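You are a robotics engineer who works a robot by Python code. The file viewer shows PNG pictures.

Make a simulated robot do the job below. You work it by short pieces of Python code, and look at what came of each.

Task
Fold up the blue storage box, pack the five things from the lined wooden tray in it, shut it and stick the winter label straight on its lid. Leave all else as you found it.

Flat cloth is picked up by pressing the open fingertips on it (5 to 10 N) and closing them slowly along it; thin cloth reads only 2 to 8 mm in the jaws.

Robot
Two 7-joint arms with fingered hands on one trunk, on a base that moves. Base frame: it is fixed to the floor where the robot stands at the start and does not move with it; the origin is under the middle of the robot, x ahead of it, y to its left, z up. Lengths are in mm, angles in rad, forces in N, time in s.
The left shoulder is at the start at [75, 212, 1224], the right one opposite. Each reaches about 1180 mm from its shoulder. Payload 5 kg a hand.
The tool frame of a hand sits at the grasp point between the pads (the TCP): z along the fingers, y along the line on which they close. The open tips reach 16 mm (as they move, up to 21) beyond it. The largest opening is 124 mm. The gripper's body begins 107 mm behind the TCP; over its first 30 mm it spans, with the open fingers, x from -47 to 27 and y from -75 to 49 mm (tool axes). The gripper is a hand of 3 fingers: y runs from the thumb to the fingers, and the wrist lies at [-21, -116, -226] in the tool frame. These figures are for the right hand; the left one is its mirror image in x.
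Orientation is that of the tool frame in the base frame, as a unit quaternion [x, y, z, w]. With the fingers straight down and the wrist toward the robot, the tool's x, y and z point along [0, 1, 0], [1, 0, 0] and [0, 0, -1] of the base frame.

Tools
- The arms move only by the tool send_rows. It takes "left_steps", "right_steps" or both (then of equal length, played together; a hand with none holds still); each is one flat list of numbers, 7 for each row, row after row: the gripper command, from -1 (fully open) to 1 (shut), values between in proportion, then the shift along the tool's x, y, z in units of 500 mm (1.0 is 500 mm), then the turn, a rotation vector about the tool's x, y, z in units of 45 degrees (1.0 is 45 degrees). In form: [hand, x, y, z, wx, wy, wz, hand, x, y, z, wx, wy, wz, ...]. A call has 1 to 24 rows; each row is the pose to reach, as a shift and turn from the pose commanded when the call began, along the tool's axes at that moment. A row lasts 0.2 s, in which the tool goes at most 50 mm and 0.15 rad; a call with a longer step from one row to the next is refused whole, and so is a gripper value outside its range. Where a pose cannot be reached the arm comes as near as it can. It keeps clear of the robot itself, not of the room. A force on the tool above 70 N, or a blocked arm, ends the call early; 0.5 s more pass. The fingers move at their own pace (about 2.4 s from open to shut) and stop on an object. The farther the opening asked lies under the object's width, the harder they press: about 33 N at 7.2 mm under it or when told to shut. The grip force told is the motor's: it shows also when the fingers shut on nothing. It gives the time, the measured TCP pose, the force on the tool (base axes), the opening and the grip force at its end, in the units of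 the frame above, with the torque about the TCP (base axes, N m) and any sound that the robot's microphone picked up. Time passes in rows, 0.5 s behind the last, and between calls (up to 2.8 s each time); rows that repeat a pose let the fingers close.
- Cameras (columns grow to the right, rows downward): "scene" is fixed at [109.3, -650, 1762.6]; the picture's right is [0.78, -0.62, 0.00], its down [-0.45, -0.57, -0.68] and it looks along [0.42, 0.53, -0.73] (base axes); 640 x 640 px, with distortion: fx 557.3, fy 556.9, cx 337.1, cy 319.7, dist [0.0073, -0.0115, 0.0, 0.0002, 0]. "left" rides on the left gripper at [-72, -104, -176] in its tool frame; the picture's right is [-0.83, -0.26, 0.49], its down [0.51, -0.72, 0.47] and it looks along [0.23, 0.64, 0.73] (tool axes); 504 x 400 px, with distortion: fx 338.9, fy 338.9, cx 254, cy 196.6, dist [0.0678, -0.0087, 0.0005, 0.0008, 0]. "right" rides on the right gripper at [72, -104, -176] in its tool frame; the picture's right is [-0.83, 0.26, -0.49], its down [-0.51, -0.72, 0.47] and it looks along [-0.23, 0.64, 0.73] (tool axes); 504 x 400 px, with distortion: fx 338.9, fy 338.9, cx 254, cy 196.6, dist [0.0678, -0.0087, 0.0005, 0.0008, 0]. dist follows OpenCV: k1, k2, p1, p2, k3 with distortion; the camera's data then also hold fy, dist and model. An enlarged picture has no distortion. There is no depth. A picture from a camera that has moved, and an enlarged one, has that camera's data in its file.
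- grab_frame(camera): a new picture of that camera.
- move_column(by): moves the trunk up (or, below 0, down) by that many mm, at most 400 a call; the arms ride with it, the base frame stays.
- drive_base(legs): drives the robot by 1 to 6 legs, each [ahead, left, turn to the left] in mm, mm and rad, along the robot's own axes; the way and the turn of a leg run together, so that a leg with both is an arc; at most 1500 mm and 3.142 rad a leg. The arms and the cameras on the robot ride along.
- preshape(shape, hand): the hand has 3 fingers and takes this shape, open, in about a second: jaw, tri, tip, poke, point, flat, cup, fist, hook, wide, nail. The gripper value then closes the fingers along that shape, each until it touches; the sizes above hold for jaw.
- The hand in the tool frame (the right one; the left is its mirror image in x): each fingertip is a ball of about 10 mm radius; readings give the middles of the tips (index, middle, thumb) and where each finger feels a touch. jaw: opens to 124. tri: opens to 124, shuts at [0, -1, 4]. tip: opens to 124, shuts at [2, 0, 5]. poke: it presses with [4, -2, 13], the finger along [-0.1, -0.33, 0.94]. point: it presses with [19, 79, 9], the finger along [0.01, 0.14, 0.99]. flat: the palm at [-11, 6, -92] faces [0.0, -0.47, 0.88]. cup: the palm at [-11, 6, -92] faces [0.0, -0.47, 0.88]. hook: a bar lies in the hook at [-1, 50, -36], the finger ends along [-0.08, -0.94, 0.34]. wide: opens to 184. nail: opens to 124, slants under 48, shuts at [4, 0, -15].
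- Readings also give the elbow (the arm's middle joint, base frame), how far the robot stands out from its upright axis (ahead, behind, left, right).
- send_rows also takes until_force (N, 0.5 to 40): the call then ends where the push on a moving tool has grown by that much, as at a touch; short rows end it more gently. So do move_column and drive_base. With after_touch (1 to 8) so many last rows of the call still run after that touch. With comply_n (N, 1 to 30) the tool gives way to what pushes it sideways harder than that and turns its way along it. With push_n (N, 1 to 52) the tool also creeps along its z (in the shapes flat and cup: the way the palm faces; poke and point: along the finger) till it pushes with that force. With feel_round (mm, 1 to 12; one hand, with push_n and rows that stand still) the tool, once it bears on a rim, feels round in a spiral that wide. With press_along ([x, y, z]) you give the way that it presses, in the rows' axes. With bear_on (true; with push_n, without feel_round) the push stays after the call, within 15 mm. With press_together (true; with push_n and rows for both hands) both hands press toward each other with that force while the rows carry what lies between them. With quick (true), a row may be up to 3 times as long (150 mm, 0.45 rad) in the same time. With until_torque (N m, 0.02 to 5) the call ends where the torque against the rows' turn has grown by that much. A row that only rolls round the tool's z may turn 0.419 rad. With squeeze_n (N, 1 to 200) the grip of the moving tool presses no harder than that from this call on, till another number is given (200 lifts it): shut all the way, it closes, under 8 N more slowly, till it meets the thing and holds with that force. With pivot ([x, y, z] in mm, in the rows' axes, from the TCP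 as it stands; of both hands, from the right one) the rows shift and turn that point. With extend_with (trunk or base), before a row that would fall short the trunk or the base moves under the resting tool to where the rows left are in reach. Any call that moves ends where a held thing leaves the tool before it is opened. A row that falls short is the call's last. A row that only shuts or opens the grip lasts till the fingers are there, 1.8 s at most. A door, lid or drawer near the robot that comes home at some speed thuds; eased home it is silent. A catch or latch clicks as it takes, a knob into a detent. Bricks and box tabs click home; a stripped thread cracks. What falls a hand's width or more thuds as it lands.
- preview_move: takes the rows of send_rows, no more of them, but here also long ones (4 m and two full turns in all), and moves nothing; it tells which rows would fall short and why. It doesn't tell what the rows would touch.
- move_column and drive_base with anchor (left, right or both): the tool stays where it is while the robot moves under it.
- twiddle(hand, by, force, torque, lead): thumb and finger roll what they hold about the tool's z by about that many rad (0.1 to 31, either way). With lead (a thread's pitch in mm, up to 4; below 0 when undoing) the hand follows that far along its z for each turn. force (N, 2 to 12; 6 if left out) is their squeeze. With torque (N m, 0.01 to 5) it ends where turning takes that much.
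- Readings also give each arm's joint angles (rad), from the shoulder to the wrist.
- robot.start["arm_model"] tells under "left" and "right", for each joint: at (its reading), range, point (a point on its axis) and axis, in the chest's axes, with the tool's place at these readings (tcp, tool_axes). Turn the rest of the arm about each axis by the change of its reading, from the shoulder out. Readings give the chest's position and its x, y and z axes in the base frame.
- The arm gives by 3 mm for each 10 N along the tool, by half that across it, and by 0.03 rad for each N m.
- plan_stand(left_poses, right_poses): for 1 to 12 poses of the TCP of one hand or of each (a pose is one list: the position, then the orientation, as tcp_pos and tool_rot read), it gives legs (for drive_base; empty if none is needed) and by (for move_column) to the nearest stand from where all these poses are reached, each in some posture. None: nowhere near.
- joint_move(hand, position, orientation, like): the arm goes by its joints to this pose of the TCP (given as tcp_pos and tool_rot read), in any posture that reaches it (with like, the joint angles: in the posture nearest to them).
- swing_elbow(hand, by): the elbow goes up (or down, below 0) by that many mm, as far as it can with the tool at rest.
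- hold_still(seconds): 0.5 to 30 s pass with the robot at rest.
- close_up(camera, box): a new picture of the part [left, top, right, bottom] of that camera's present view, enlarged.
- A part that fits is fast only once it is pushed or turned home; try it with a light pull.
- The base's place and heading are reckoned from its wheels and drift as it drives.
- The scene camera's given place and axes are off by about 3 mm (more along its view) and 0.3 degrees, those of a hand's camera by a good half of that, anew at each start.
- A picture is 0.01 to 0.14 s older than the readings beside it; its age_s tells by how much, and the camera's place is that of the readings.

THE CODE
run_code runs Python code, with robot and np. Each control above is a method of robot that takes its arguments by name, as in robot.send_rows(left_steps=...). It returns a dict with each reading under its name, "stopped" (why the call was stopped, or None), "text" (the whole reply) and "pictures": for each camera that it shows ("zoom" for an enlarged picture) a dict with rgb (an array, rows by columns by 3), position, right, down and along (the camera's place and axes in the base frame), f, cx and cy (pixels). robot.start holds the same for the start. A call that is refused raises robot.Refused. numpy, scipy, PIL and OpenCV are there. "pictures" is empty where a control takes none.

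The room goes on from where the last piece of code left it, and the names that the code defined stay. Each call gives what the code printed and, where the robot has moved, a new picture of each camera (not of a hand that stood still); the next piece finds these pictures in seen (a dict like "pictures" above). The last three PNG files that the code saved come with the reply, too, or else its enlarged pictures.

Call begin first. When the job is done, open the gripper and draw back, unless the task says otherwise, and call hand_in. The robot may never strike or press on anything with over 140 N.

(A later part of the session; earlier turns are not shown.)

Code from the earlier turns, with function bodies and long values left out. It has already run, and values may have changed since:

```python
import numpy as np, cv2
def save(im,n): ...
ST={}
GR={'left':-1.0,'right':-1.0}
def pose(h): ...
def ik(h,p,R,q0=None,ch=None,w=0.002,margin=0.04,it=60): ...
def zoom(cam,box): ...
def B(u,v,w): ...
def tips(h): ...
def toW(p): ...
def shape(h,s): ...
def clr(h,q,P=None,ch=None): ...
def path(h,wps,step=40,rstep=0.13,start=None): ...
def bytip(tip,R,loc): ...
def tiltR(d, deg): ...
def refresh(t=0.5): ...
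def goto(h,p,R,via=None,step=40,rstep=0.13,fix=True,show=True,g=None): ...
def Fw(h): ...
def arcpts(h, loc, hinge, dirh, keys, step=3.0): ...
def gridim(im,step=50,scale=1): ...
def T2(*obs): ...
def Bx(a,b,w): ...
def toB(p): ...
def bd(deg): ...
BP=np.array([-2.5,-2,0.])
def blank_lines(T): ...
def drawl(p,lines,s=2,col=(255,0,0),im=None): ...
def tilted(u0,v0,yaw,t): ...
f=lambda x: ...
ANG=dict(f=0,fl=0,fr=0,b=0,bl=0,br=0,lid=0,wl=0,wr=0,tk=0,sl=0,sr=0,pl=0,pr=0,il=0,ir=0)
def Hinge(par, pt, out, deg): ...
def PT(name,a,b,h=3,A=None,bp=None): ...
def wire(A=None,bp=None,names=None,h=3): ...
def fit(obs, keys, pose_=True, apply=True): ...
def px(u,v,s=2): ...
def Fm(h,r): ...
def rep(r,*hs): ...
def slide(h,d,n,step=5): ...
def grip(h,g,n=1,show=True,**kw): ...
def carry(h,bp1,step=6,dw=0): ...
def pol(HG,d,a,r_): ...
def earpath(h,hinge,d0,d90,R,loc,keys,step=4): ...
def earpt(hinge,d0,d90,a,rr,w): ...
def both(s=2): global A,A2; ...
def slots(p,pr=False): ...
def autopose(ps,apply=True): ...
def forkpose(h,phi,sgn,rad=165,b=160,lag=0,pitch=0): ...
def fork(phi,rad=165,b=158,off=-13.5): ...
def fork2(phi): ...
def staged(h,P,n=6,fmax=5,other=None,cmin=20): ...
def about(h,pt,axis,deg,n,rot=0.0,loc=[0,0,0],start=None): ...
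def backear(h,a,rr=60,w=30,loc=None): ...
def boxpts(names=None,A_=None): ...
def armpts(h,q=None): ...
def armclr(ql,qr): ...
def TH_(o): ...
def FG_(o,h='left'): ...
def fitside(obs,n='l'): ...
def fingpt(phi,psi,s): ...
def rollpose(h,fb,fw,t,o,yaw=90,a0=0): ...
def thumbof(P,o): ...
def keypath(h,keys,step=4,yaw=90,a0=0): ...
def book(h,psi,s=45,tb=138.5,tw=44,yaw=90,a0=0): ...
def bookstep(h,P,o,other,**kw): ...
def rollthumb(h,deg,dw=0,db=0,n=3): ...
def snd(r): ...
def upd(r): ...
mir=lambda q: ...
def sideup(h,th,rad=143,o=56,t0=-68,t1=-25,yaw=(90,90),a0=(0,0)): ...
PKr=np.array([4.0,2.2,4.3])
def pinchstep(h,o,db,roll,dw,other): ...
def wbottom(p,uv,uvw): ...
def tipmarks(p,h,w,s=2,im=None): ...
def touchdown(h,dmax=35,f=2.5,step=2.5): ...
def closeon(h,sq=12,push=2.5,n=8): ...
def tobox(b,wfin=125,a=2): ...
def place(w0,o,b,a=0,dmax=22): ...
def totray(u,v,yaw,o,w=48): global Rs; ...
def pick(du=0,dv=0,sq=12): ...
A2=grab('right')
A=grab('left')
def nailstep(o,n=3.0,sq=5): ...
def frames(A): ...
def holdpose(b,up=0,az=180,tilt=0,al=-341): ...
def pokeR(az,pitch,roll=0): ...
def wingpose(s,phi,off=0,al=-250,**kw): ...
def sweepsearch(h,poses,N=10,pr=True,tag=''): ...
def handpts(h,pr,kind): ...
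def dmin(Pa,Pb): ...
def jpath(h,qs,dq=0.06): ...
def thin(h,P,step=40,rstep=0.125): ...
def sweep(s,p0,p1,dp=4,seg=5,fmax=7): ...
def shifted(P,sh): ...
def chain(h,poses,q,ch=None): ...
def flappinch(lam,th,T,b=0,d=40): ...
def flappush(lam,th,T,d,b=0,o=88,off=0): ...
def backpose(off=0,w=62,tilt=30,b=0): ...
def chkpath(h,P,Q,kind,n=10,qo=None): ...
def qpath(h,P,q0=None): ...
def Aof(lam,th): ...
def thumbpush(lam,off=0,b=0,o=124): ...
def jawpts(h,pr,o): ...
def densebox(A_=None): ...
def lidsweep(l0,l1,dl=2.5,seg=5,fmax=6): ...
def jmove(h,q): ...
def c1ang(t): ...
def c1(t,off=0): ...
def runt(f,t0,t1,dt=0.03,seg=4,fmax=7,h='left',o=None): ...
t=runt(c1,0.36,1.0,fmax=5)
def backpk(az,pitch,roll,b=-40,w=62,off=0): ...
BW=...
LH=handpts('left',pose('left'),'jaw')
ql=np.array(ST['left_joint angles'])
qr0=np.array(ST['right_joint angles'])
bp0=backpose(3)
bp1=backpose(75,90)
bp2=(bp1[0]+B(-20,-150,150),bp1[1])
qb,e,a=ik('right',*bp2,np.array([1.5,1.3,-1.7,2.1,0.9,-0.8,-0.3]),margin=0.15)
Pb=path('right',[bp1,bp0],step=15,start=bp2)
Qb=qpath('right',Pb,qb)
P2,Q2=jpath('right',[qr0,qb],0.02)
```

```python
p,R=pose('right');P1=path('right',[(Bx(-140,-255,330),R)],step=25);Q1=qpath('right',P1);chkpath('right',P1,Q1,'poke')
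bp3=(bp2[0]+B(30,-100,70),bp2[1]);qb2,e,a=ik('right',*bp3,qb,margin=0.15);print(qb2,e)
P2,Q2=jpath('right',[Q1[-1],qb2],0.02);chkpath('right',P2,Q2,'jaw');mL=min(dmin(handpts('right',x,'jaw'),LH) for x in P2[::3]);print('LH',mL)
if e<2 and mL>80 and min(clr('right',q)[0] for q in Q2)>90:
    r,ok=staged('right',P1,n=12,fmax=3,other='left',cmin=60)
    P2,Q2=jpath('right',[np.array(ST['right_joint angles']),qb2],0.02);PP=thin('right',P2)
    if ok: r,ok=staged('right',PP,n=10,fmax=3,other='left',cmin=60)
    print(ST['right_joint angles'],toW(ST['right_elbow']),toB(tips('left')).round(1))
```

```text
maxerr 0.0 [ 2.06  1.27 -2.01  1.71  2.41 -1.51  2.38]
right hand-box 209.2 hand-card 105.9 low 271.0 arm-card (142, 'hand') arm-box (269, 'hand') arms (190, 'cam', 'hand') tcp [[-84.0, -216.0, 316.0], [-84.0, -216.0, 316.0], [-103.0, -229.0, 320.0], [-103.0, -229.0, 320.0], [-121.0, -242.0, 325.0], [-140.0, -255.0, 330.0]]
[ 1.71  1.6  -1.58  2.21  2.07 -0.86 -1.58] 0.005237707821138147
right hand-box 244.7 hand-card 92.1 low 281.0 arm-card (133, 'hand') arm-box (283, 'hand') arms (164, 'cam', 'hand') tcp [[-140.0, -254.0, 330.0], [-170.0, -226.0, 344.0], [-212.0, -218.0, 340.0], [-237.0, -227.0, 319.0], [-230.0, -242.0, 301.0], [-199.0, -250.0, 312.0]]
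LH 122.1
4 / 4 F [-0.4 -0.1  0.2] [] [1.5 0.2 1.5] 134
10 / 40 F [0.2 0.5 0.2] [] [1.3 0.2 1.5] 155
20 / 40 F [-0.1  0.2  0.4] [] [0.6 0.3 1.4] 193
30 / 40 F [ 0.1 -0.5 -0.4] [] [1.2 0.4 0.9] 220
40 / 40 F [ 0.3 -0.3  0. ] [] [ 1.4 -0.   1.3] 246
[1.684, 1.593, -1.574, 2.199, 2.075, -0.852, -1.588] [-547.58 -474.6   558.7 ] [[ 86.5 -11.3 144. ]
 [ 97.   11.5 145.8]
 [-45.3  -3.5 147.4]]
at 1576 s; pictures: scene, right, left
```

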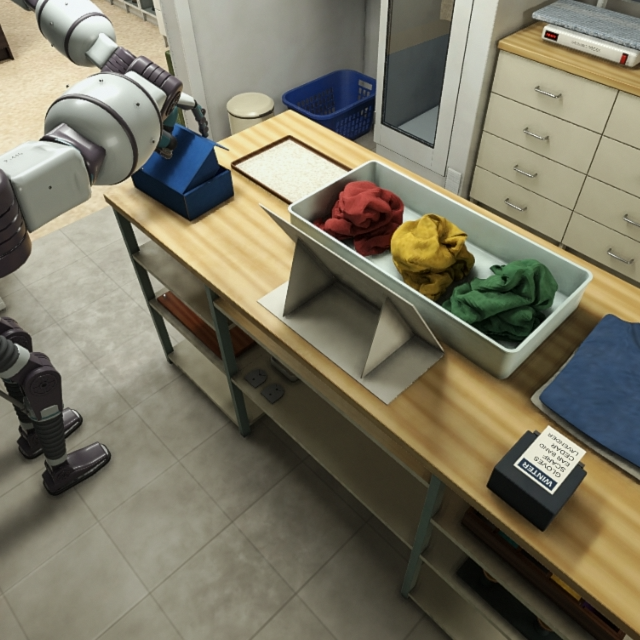

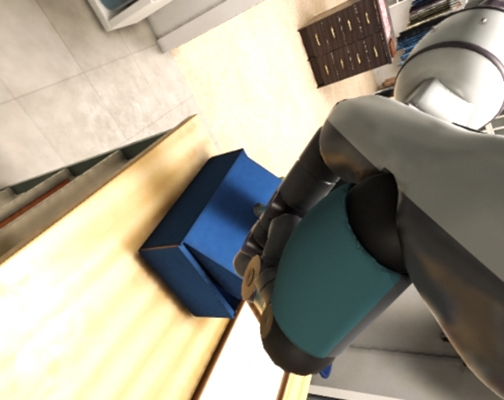

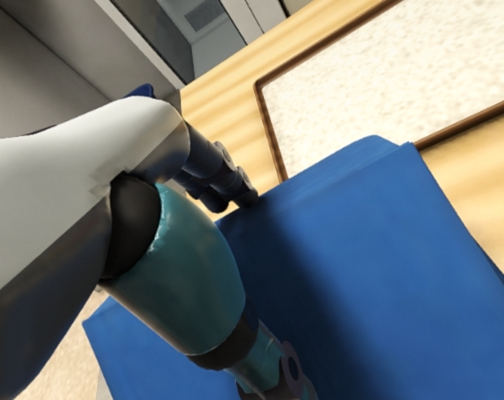

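```python
r=shape('right','jaw')
print(GR,ST['left_grip_width'],ST['left_grip_force'],ST['left_fingertips'],ST['left_touch'],toB(pose('left')[0]))
both();z=zoom('scene',[115,110,255,230])
```

```text
{'left': -1.0, 'right': -1} 117.0 0.0 [[-8.1, 62.1, 6.5], [14.7, 70.8, 4.7], [0.0, -71.6, 2.5]] [[-8.4, 56.7, 12.5], None, None] [ 26.04  -3.44 150.1 ]
at 1581 s; pictures: scene, right, a.png, b.png
```

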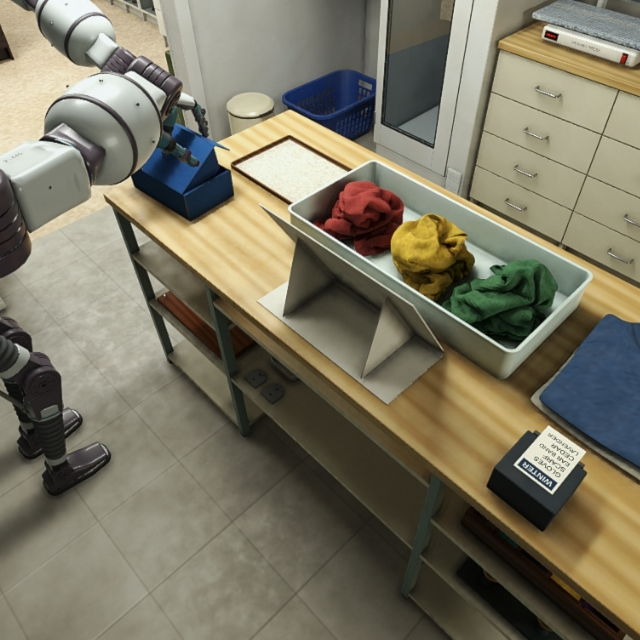

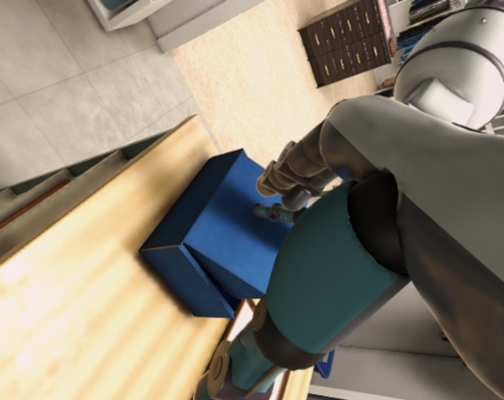

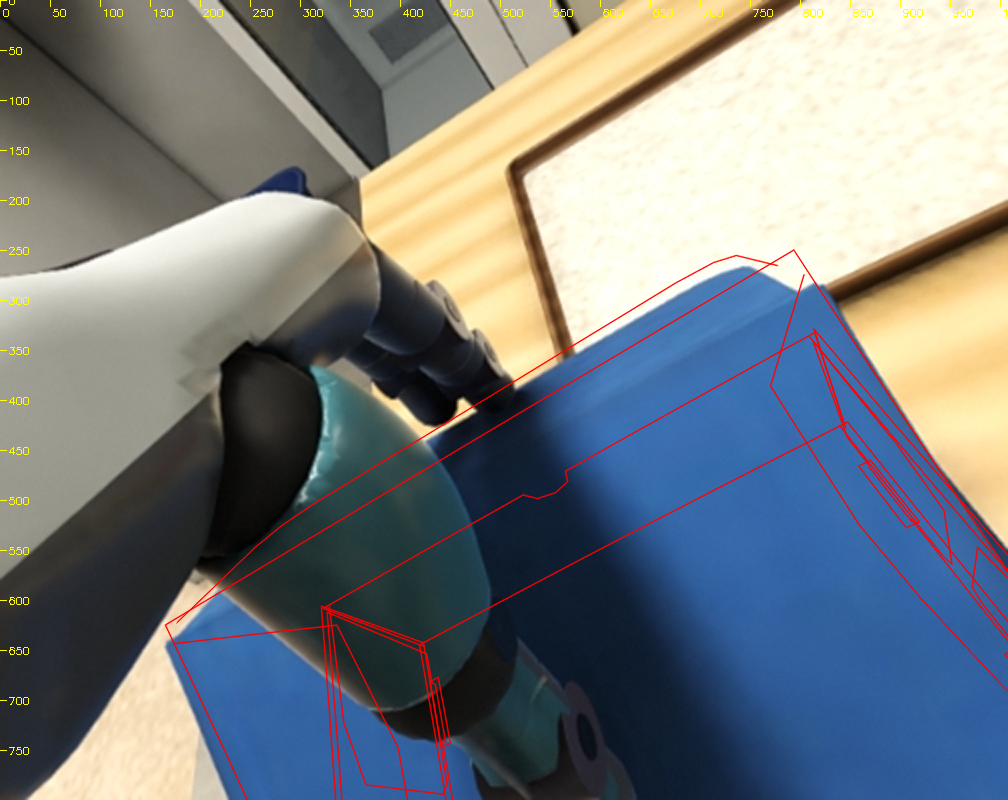

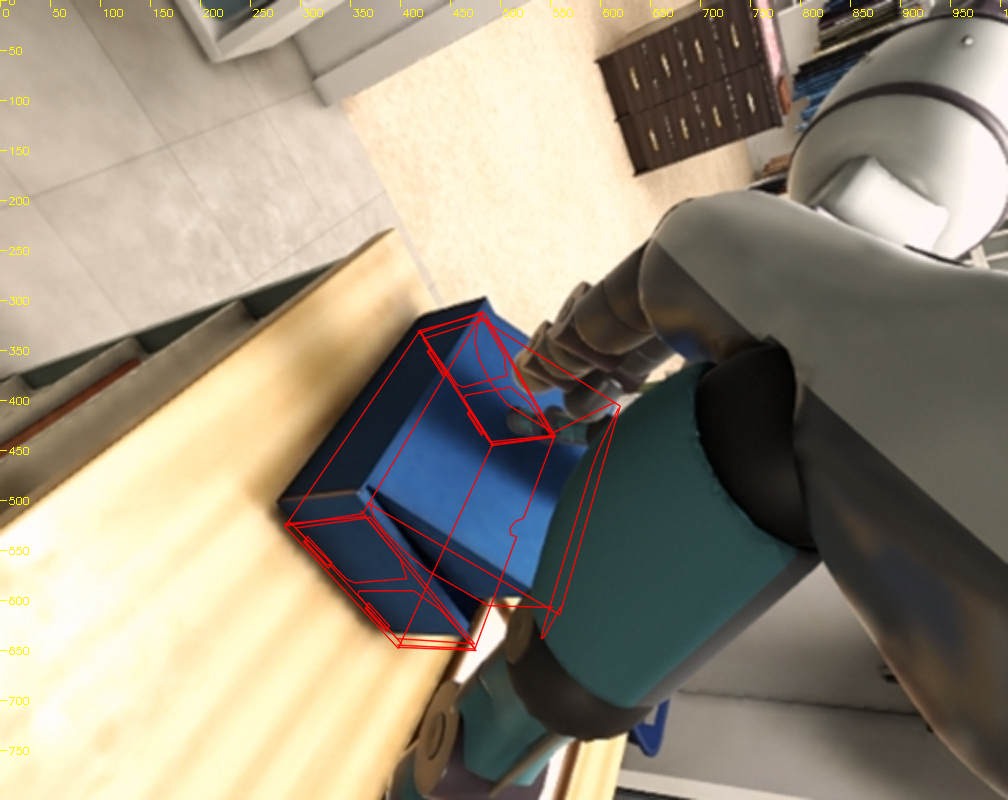

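```python
obs=[(A2,'base',(-82,-128,0),px(278,500)),(A2,'b',(-164,-125,0),px(358,490)),(A2,'b',(-164,125,0),px(486,298)),(A2,'base',(-82,128,0),px(420,316)),(A2,'base',(82,-128,0),px(385,632)),(A2,'f',(164,-127,0),px(468,634)),
(A,'lid',(-326,-115.5,0),px(826,285)),(A,'lid',(-326,115.5,0),px(167,646)),(A,'tk',(-394,-104,0),px(752,267))]
fit(obs,['lid','tk']);print(ANG['lid']+ANG['b']-90)
save(gridim(drawl(A,wire())),'a.png');save(gridim(drawl(A2,wire())),'b.png')
def onflap(p):
    R,t=frames(ANG)['tk'];return R.T@(toB(p)-t)+[326,0,0]
print([onflap(x).round(1) for x in tips('left')[:2]])
```

```text
pose [ 63.8 155.8   3.2] {'lid': 59.4, 'tk': 72.9} res mm [-4.8  2.6 -5.7 -5.7 -3.9  2.1 -1.3  5.9 -0.8  5.2 -3.   6.3 -1.3  3.5 -3.4 -2.6 -9.9  5.2]
55.886738656715806
[array([-59.9, -10.2,  -6.9]), array([-64.6,  13. , -13. ])]
at 1581 s; pictures: a.png, b.png
```

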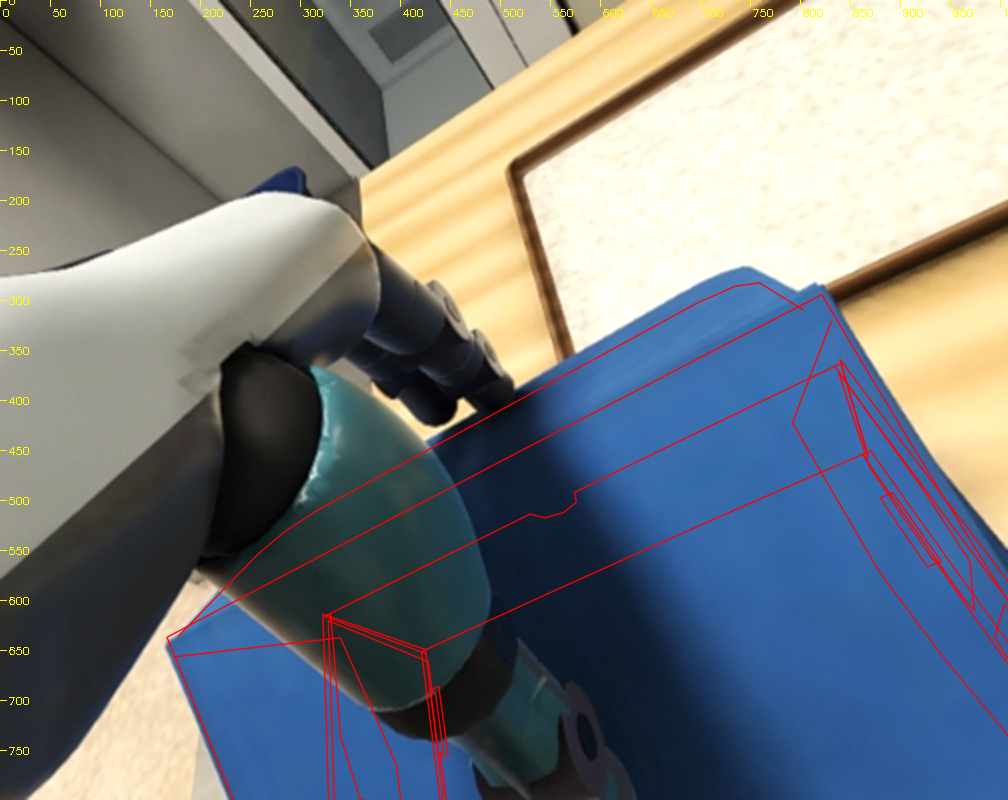

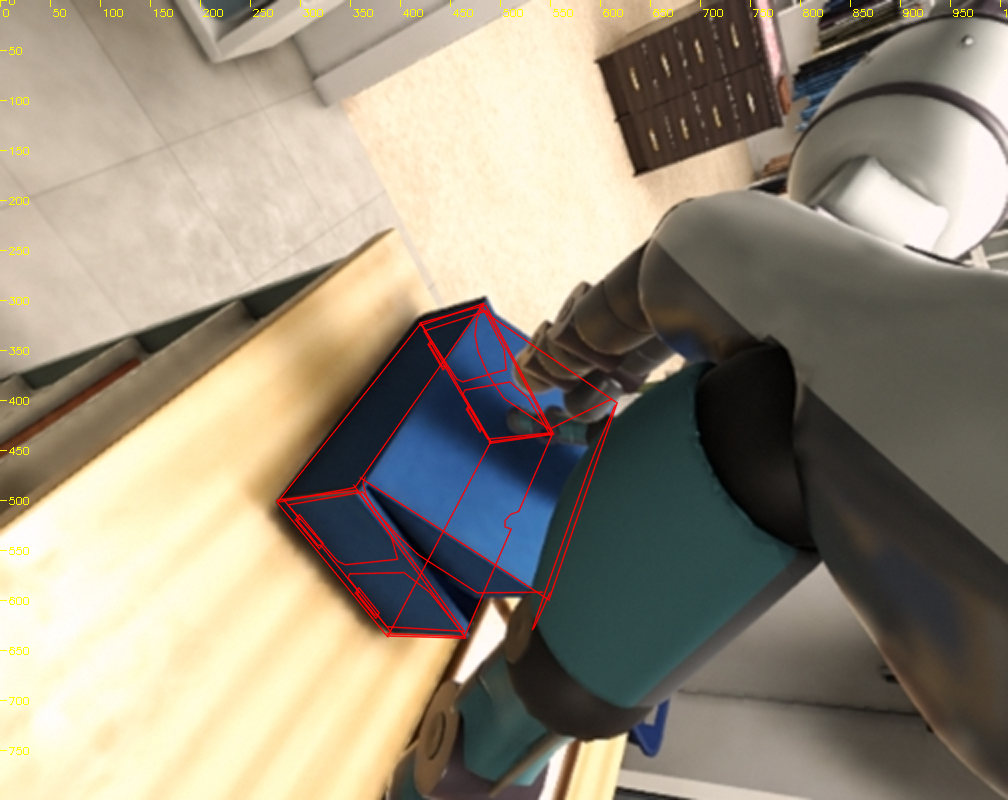

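```python
BOXP=boxpts();LH=handpts('left',pose('left'),'jaw')
bp0=backpose(14);bp1=backpose(75,90);bp2=(bp1[0]+B(-10,-150,150),bp1[1])
Pb=path('right',[bp2,bp1,bp0],step=18);Qb=qpath('right',Pb);chkpath('right',Pb,Qb,'jaw');print(min(dmin(handpts('right',x,'jaw'),LH) for x in Pb))
r,ok=staged('right',Pb,n=8,fmax=3,other='left',cmin=60)
if ok:
    r=goto('right',*bp0)
    for k in range(6):
        r=goto('right',*backpose(11-3*k),fix=False,show=False);print(11-3*k,r.get('right_touch'),Fm('right',r).round(1),toB(tips('right'))[1:].round(1).tolist())
        if r.get('right_touch'): break
print(ST['right_joint angles'])
both()
```

```text
maxerr 0.0 [ 1.34  0.95 -1.74  2.09  0.91 -0.46 -0.56]
right hand-box 21.3 hand-card 220.6 low 49.0 arm-card (174, 'fore2') arm-box (93, 'hand') arms (94, 'cam', 'wrist') tcp [[-178.0, -250.0, 302.0], [-191.0, -193.0, 267.0], [-197.0, -125.0, 217.0], [-191.0, -75.0, 167.0], [-184.0, -13.0, 104.0], [-119.0, -1.0, 64.0]]
106.3
8 / 24 F [0.2 0.4 0.2] [] [ 0.4 -0.   1. ] 261
16 / 24 F [0.1 0.1 0.1] [] [0.5 0.  0.8] 219
24 / 24 F [ 0.  -0.3  0.1] [] [ 0.5 -0.1  0.3] 166
  > left_touch: [[-8.0, 56.0, 12.8], -, -]
right tcp [-119.9   -0.3   62.8] tips [[-132.1, 68.3, 55.1], [-111.5, 72.8, 65.8], [-112.1, -72.8, 61.2]] F [0.2 0.2 0.1] w 117.0 clr (167, 'fore2')
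11 None [-0.5 -0.6  0.3] [[-107.9, 72.7, 67.5], [-107.1, -73.0, 63.6]]
8 None [ 0.2  0.1 -0.1] [[-105.6, 72.7, 65.9], [-104.8, -73.0, 62.0]]
5 [None, [-21.9, 75.7, 16.3], None] [-0.9 -0.1  0.2] [[-103.1, 74.0, 66.2], [-103.3, -71.7, 61.7]]
[1.365, 0.935, -1.756, 2.068, 0.927, -0.447, -0.56]
at 1595 s; pictures: scene, right, a.png, b.png
```

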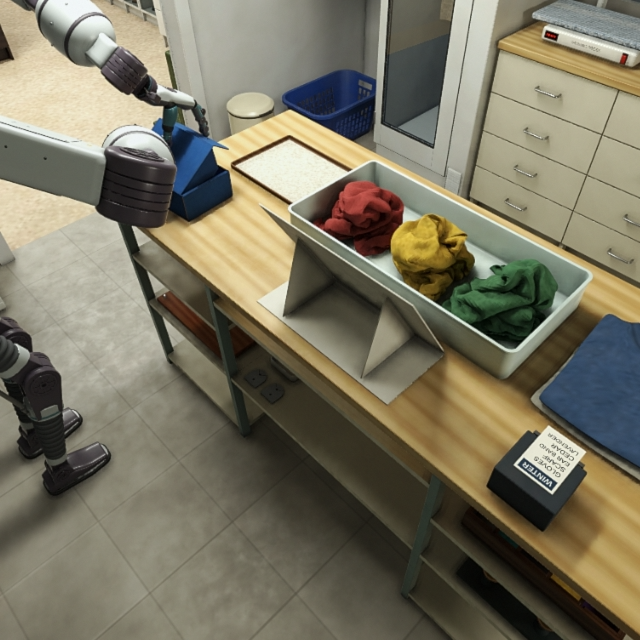

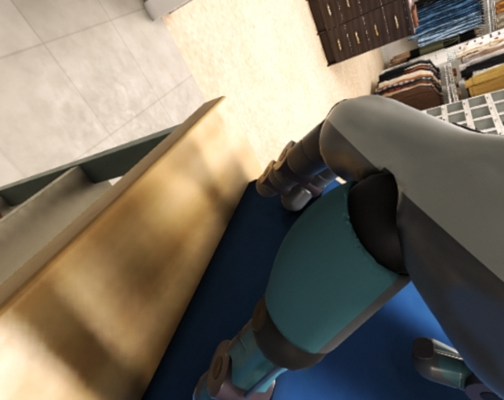

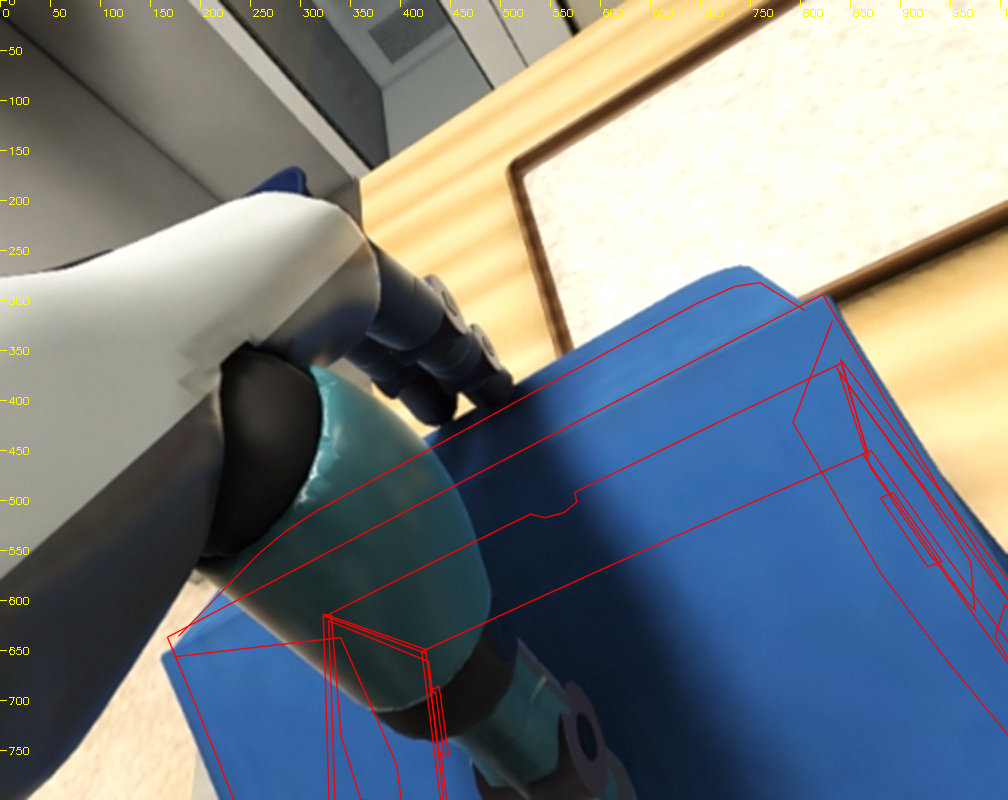

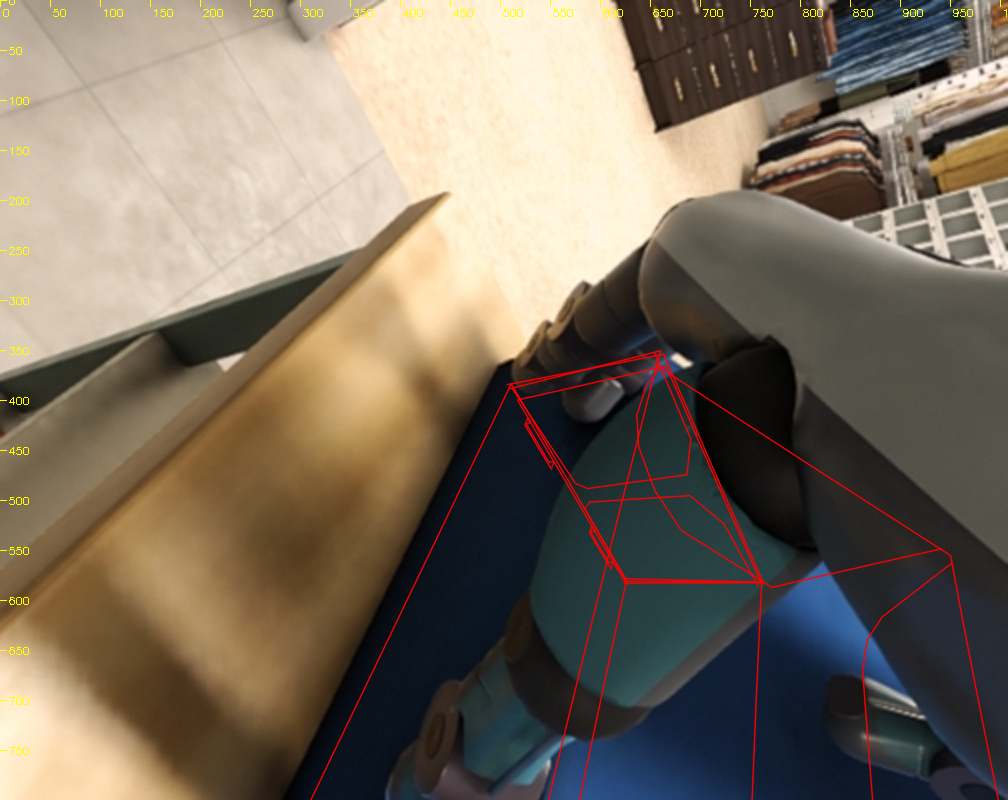

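```python
p,R=pose('left')
P=path('left',[(p+B(-4,0,22),R),(p+B(-12,0,50),R),(p+B(-15,0,85),R),(p+B(0,0,140),tiltR(bd(0),12))],step=7)
r,ok=staged('left',P,n=8,fmax=3,other='right')
for k in range(5):
    r=goto('right',*backpose(3-2*k),fix=False,show=False);print(3-2*k,r.get('right_touch'),Fm('right',r).round(1),toB(tips('right'))[1:].round(1).tolist())
    tt=r.get('right_touch')
    if tt and tt[1] and tt[2]: break
print(ST['left_fingertips'],ST['left_joint angles'])
ANG.update(Aof(35,62));both()
```

```text
8 / 24 F [0.  0.7 0.3] [] [ 0.3 -0.3  0.6] 422
16 / 24 F [-0.  -0.  -0.3] [] [ 0.1 -0.3 -0.4] 440
24 / 24 F [ 0.3  0.5 -0.3] [] [-0.5  0.1  0.3] 473
3 [None, [-21.1, 75.1, 15.9], [-7.6, -81.5, 10.3]] [-1.2 -0.2 -0. ] [[-100.3, 74.5, 69.0], [-99.9, -71.3, 63.3]]
[[-7.7, 71.0, 3.9], [14.7, 70.8, 4.7], [0.0, -71.6, 2.5]] [1.941, 0.389, -1.819, 1.717, 1.241, -1.293, 1.47]
at 1605 s; pictures: scene, left, a.png, b.png
```

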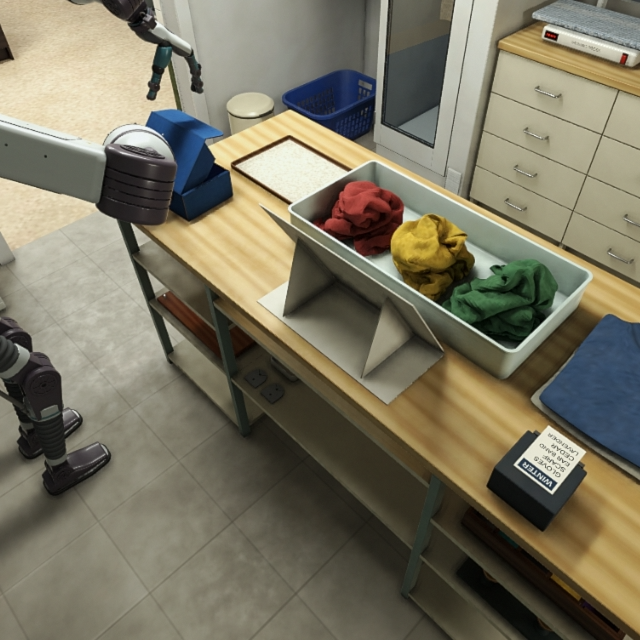

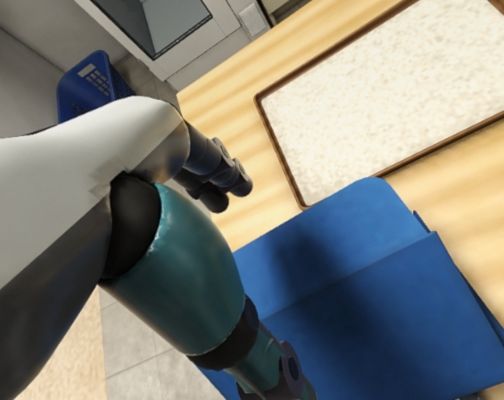

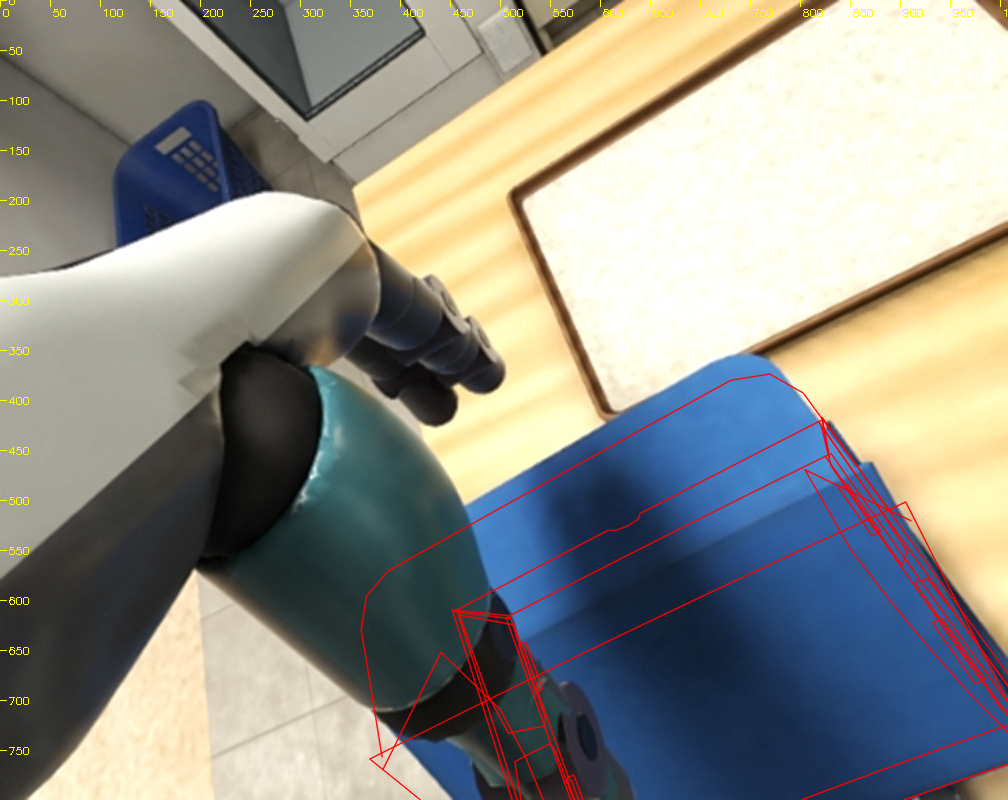

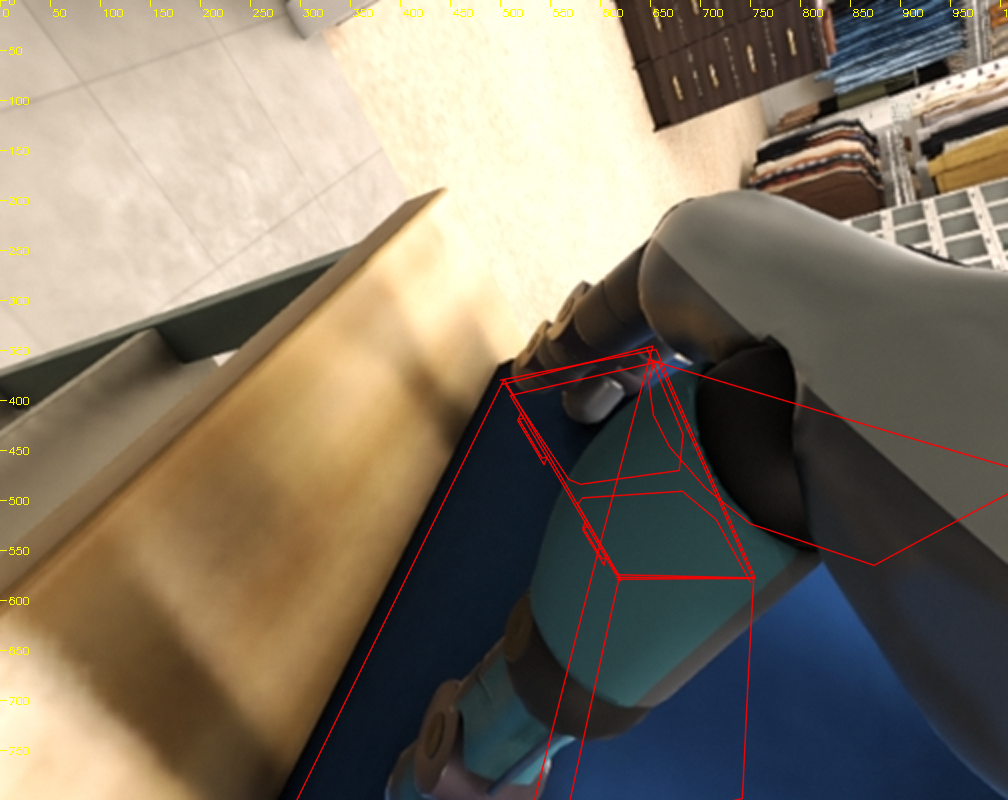

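```python
p,R=pose('right');c1_=toB(p+R@np.array(tt[1]));c2_=toB(p+R@np.array(tt[2]));print(c1_,c2_)
wa=lambda w:-83-w*np.sin(np.radians(3.5))
e1=c1_[0]-wa(c1_[2]);e2=c2_[0]-wa(c2_[2]);print(e1,e2)
dy=-np.degrees((e1-e2)/(c1_[1]-c2_[1]));BP[0]+=(e1+e2)/2;BP[2]+=dy;print(BP)
obs=[(A,'lid',(-326,-115.5,0),px(872,463)),(A,'tk',(-394,-104,0),px(755,353)),(A,'tk',(-400,-90,0),px(718,361)),(A,'tk',(-380,-110,0),px(787,374))]
fit(obs,['lid','tk'],pose_=False);print(ANG['lid']+ANG['b']-90)
save(gridim(drawl(A,wire())),'a.png');save(gridim(drawl(A2,wire())),'b.png')
z=zoom('scene',[130,95,255,225])
```

```text
[-89.68  78.77  62.01] [-87.69 -78.48  59.66]
-2.8905757770608176 -1.0448820795575529
[ 61.81 155.78   3.84]
pose [ 61.8 155.8   3.8] {'lid': 47.5, 'tk': 58.8} res mm [ 0.1  3.9 -3.8  3.1 -2.5  2.7 -5.6 -1. ]
44.01582262319204
at 1607 s; pictures: a.png, b.png
```

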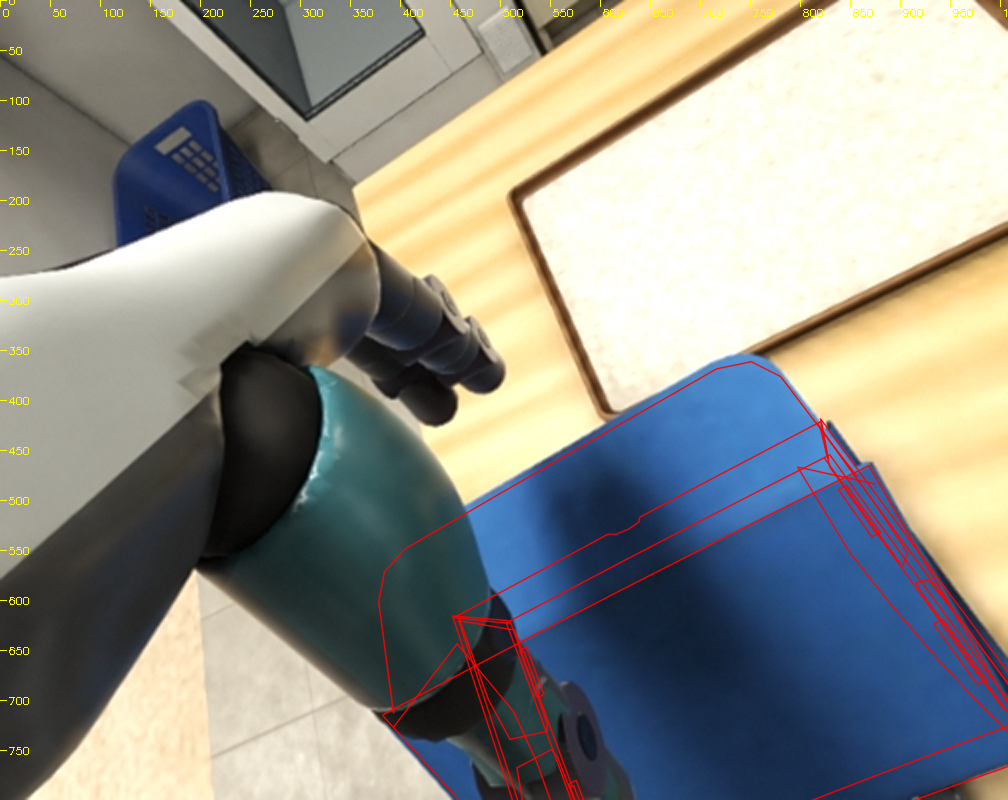

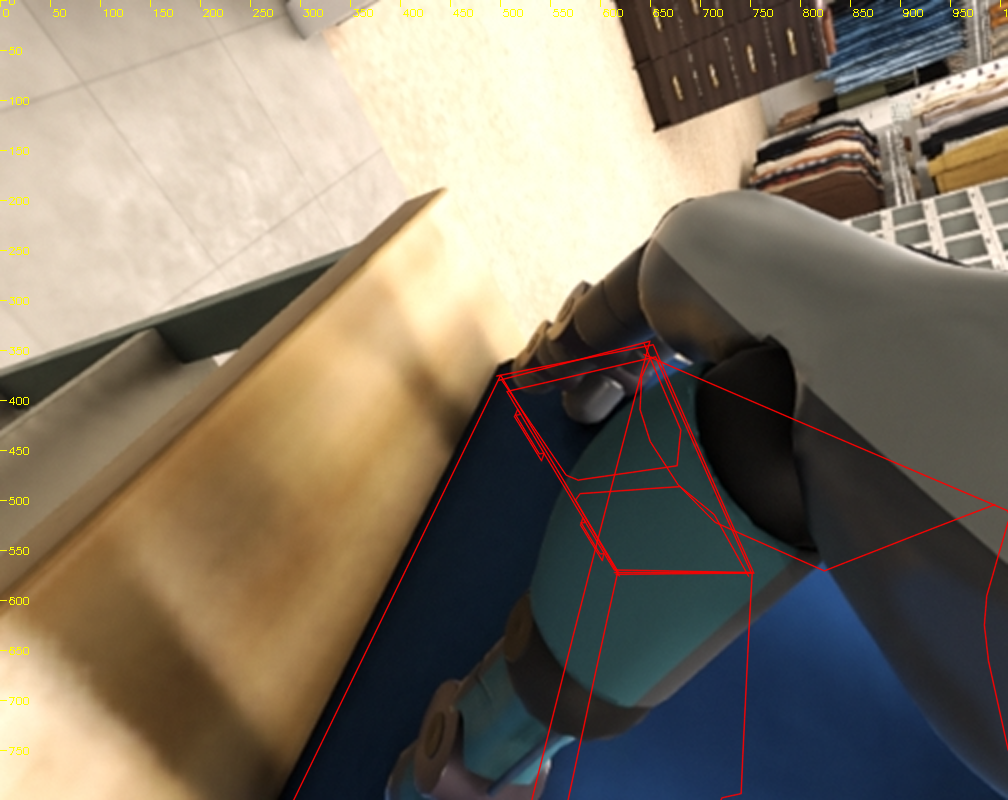

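```python
K2=np.array([[0,43,60,-15,52],[0.3,49,80,-2,50],[0.6,53,107,14,48],[0.8,61,108,18,47],[1.0,68.5,106,22,46]])
def c2v(t): return [np.interp(t,K2[:,0],K2[:,i]) for i in (1,2,3,4)]
def c2(t,off=0): return flappush(*c2v(t),b=0,o=122,off=off)
RH=handpts('right',pose('right'),'jaw')
s0=c2(0,12);P5=path('left',[(s0[0]+B(0,0,25),s0[1]),s0],step=10);Q5=qpath('left',P5)
Pc=[c2(t) for t in np.linspace(0,1,11)];Q2=qpath('left',Pc,Q5[-1])
print('hands',[dmin(handpts('left',x,'jaw'),RH) for x in P5[::3]+Pc[::2]],min(armclr(q,ST['right_joint angles']) for q in Q5+Q2))
print('lid',[dmin(jawpts('left',x,124)[24:],densebox(Aof(*c2v(t)[:2]))) for x,t in zip(Pc,np.linspace(0,1,11))])
if min(armclr(q,ST['right_joint angles']) for q in Q5+Q2)[0]>25:
    r,ok=staged('left',P5,n=6,fmax=2.5,other='right')
    if ok:
        r=goto('left',*c2(0,0),step=4,fix=False)
        t=runt(c2,0,0.6,dt=0.025,seg=6,fmax=8,o='right');ANG.update(Aof(*c2v(t)[:2]))
        print(ST['left_fingertips']);both();z=zoom('scene',[140,105,255,225])
```

```text
maxerr 0.1 [ 1.85  0.36 -2.02  1.98  0.54 -1.41  1.98]
maxerr 0.1 [ 1.76  0.34 -1.92  1.58  1.27 -1.16  1.43]
hands [155.7, 128.2, 98.9, 78.3, 65.9, 72.3, 78.1, 79.6, 82.1, 83.8] (20, 'cam', 'wrist')
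lid [39.0, 40.5, 42.5, 45.0, 50.4, 56.6, 63.5, 60.9, 58.2, 55.6, 53.1]
at 1607 s; pictures: none, as the robot has not moved
```

```python
K2[0,3]=-12
def c2(t,off=0): return flappush(*c2v(t),b=22,o=122,off=off)
s0=c2(0,12);P5=path('left',[(s0[0]+B(0,0,25),s0[1]),s0],step=10);Q5=qpath('left',P5)
Pc=[c2(t) for t in np.linspace(0,1,11)];Q2=qpath('left',Pc,Q5[-1]);ac=min(armclr(q,ST['right_joint angles']) for q in Q5+Q2);print(ac)
if ac[0]>30:
    r,ok=staged('left',P5,n=6,fmax=2.5,other='right')
    if ok:
        r=goto('left',*c2(0,0),step=4,fix=False)
        t=runt(c2,0,0.6,dt=0.025,seg=6,fmax=8,o='right');ANG.update(Aof(*c2v(t)[:2]))
        print(ST['left_fingertips']);both();S=zoom('scene',[140,105,255,225]);save(drawl(S,wire(names=['lid','tk','f','sr'])),'c.png')
```

```text
maxerr 0.1 [ 1.86  0.41 -2.01  1.99  0.58 -1.37  1.93]
maxerr 0.1 [ 1.77  0.38 -1.93  1.61  1.27 -1.15  1.42]
(43, 'cam', 'wrist')
6 / 11 F [-0.3 -0.  -0.3] [] [-0.4  0.6 -0.2] 452
11 / 11 F [-0.3  0.3 -0.1] [] [-0.3 -0.3  0. ] 445
left tcp [  7.4  17.8 190.5] tips [[77.7, 10.5, 201.5], [77.5, 32.9, 200.7], [-62.1, 17.4, 173.1]] F [-0.1 -0.2 -0.2] w 117.1 clr (439, 'cam')
0.15 [ 0.8 -0.6  0.5] [None, [15.8, 67.9, 12.7], None] (array([-0.3,  0.1,  0.2]), None)
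0.3 [ 2.  -0.1  1.3] [[-7.9, 66.6, 11.3], [16.4, 67.0, 10.8], None] (array([-0.4,  0.2, -0.1]), [None, [-21.3, 75.2, 15.6], None])
0.45 [ 4.6 -0.9  2.4] [[-7.9, 55.9, 11.4], None, None] (array([-2.4, -0.2,  0.6]), [None, [-21.3, 75.0, 15.6], [-8.5, -82.1, 9.6]])
0.6 [ 4.7 -0.7  2.5] [[-8.4, 57.1, 10.4], None, None] (array([-4.4, -0.1,  0.4]), [None, [-20.7, 74.6, 15.6], [-7.8, -75.3, 11.5]])
[[-7.7, 62.3, 5.9], [15.7, 71.9, 4.9], [0.0, -71.6, 2.5]]
at 1624 s; pictures: scene, left, a.png, b.png, c.png
```

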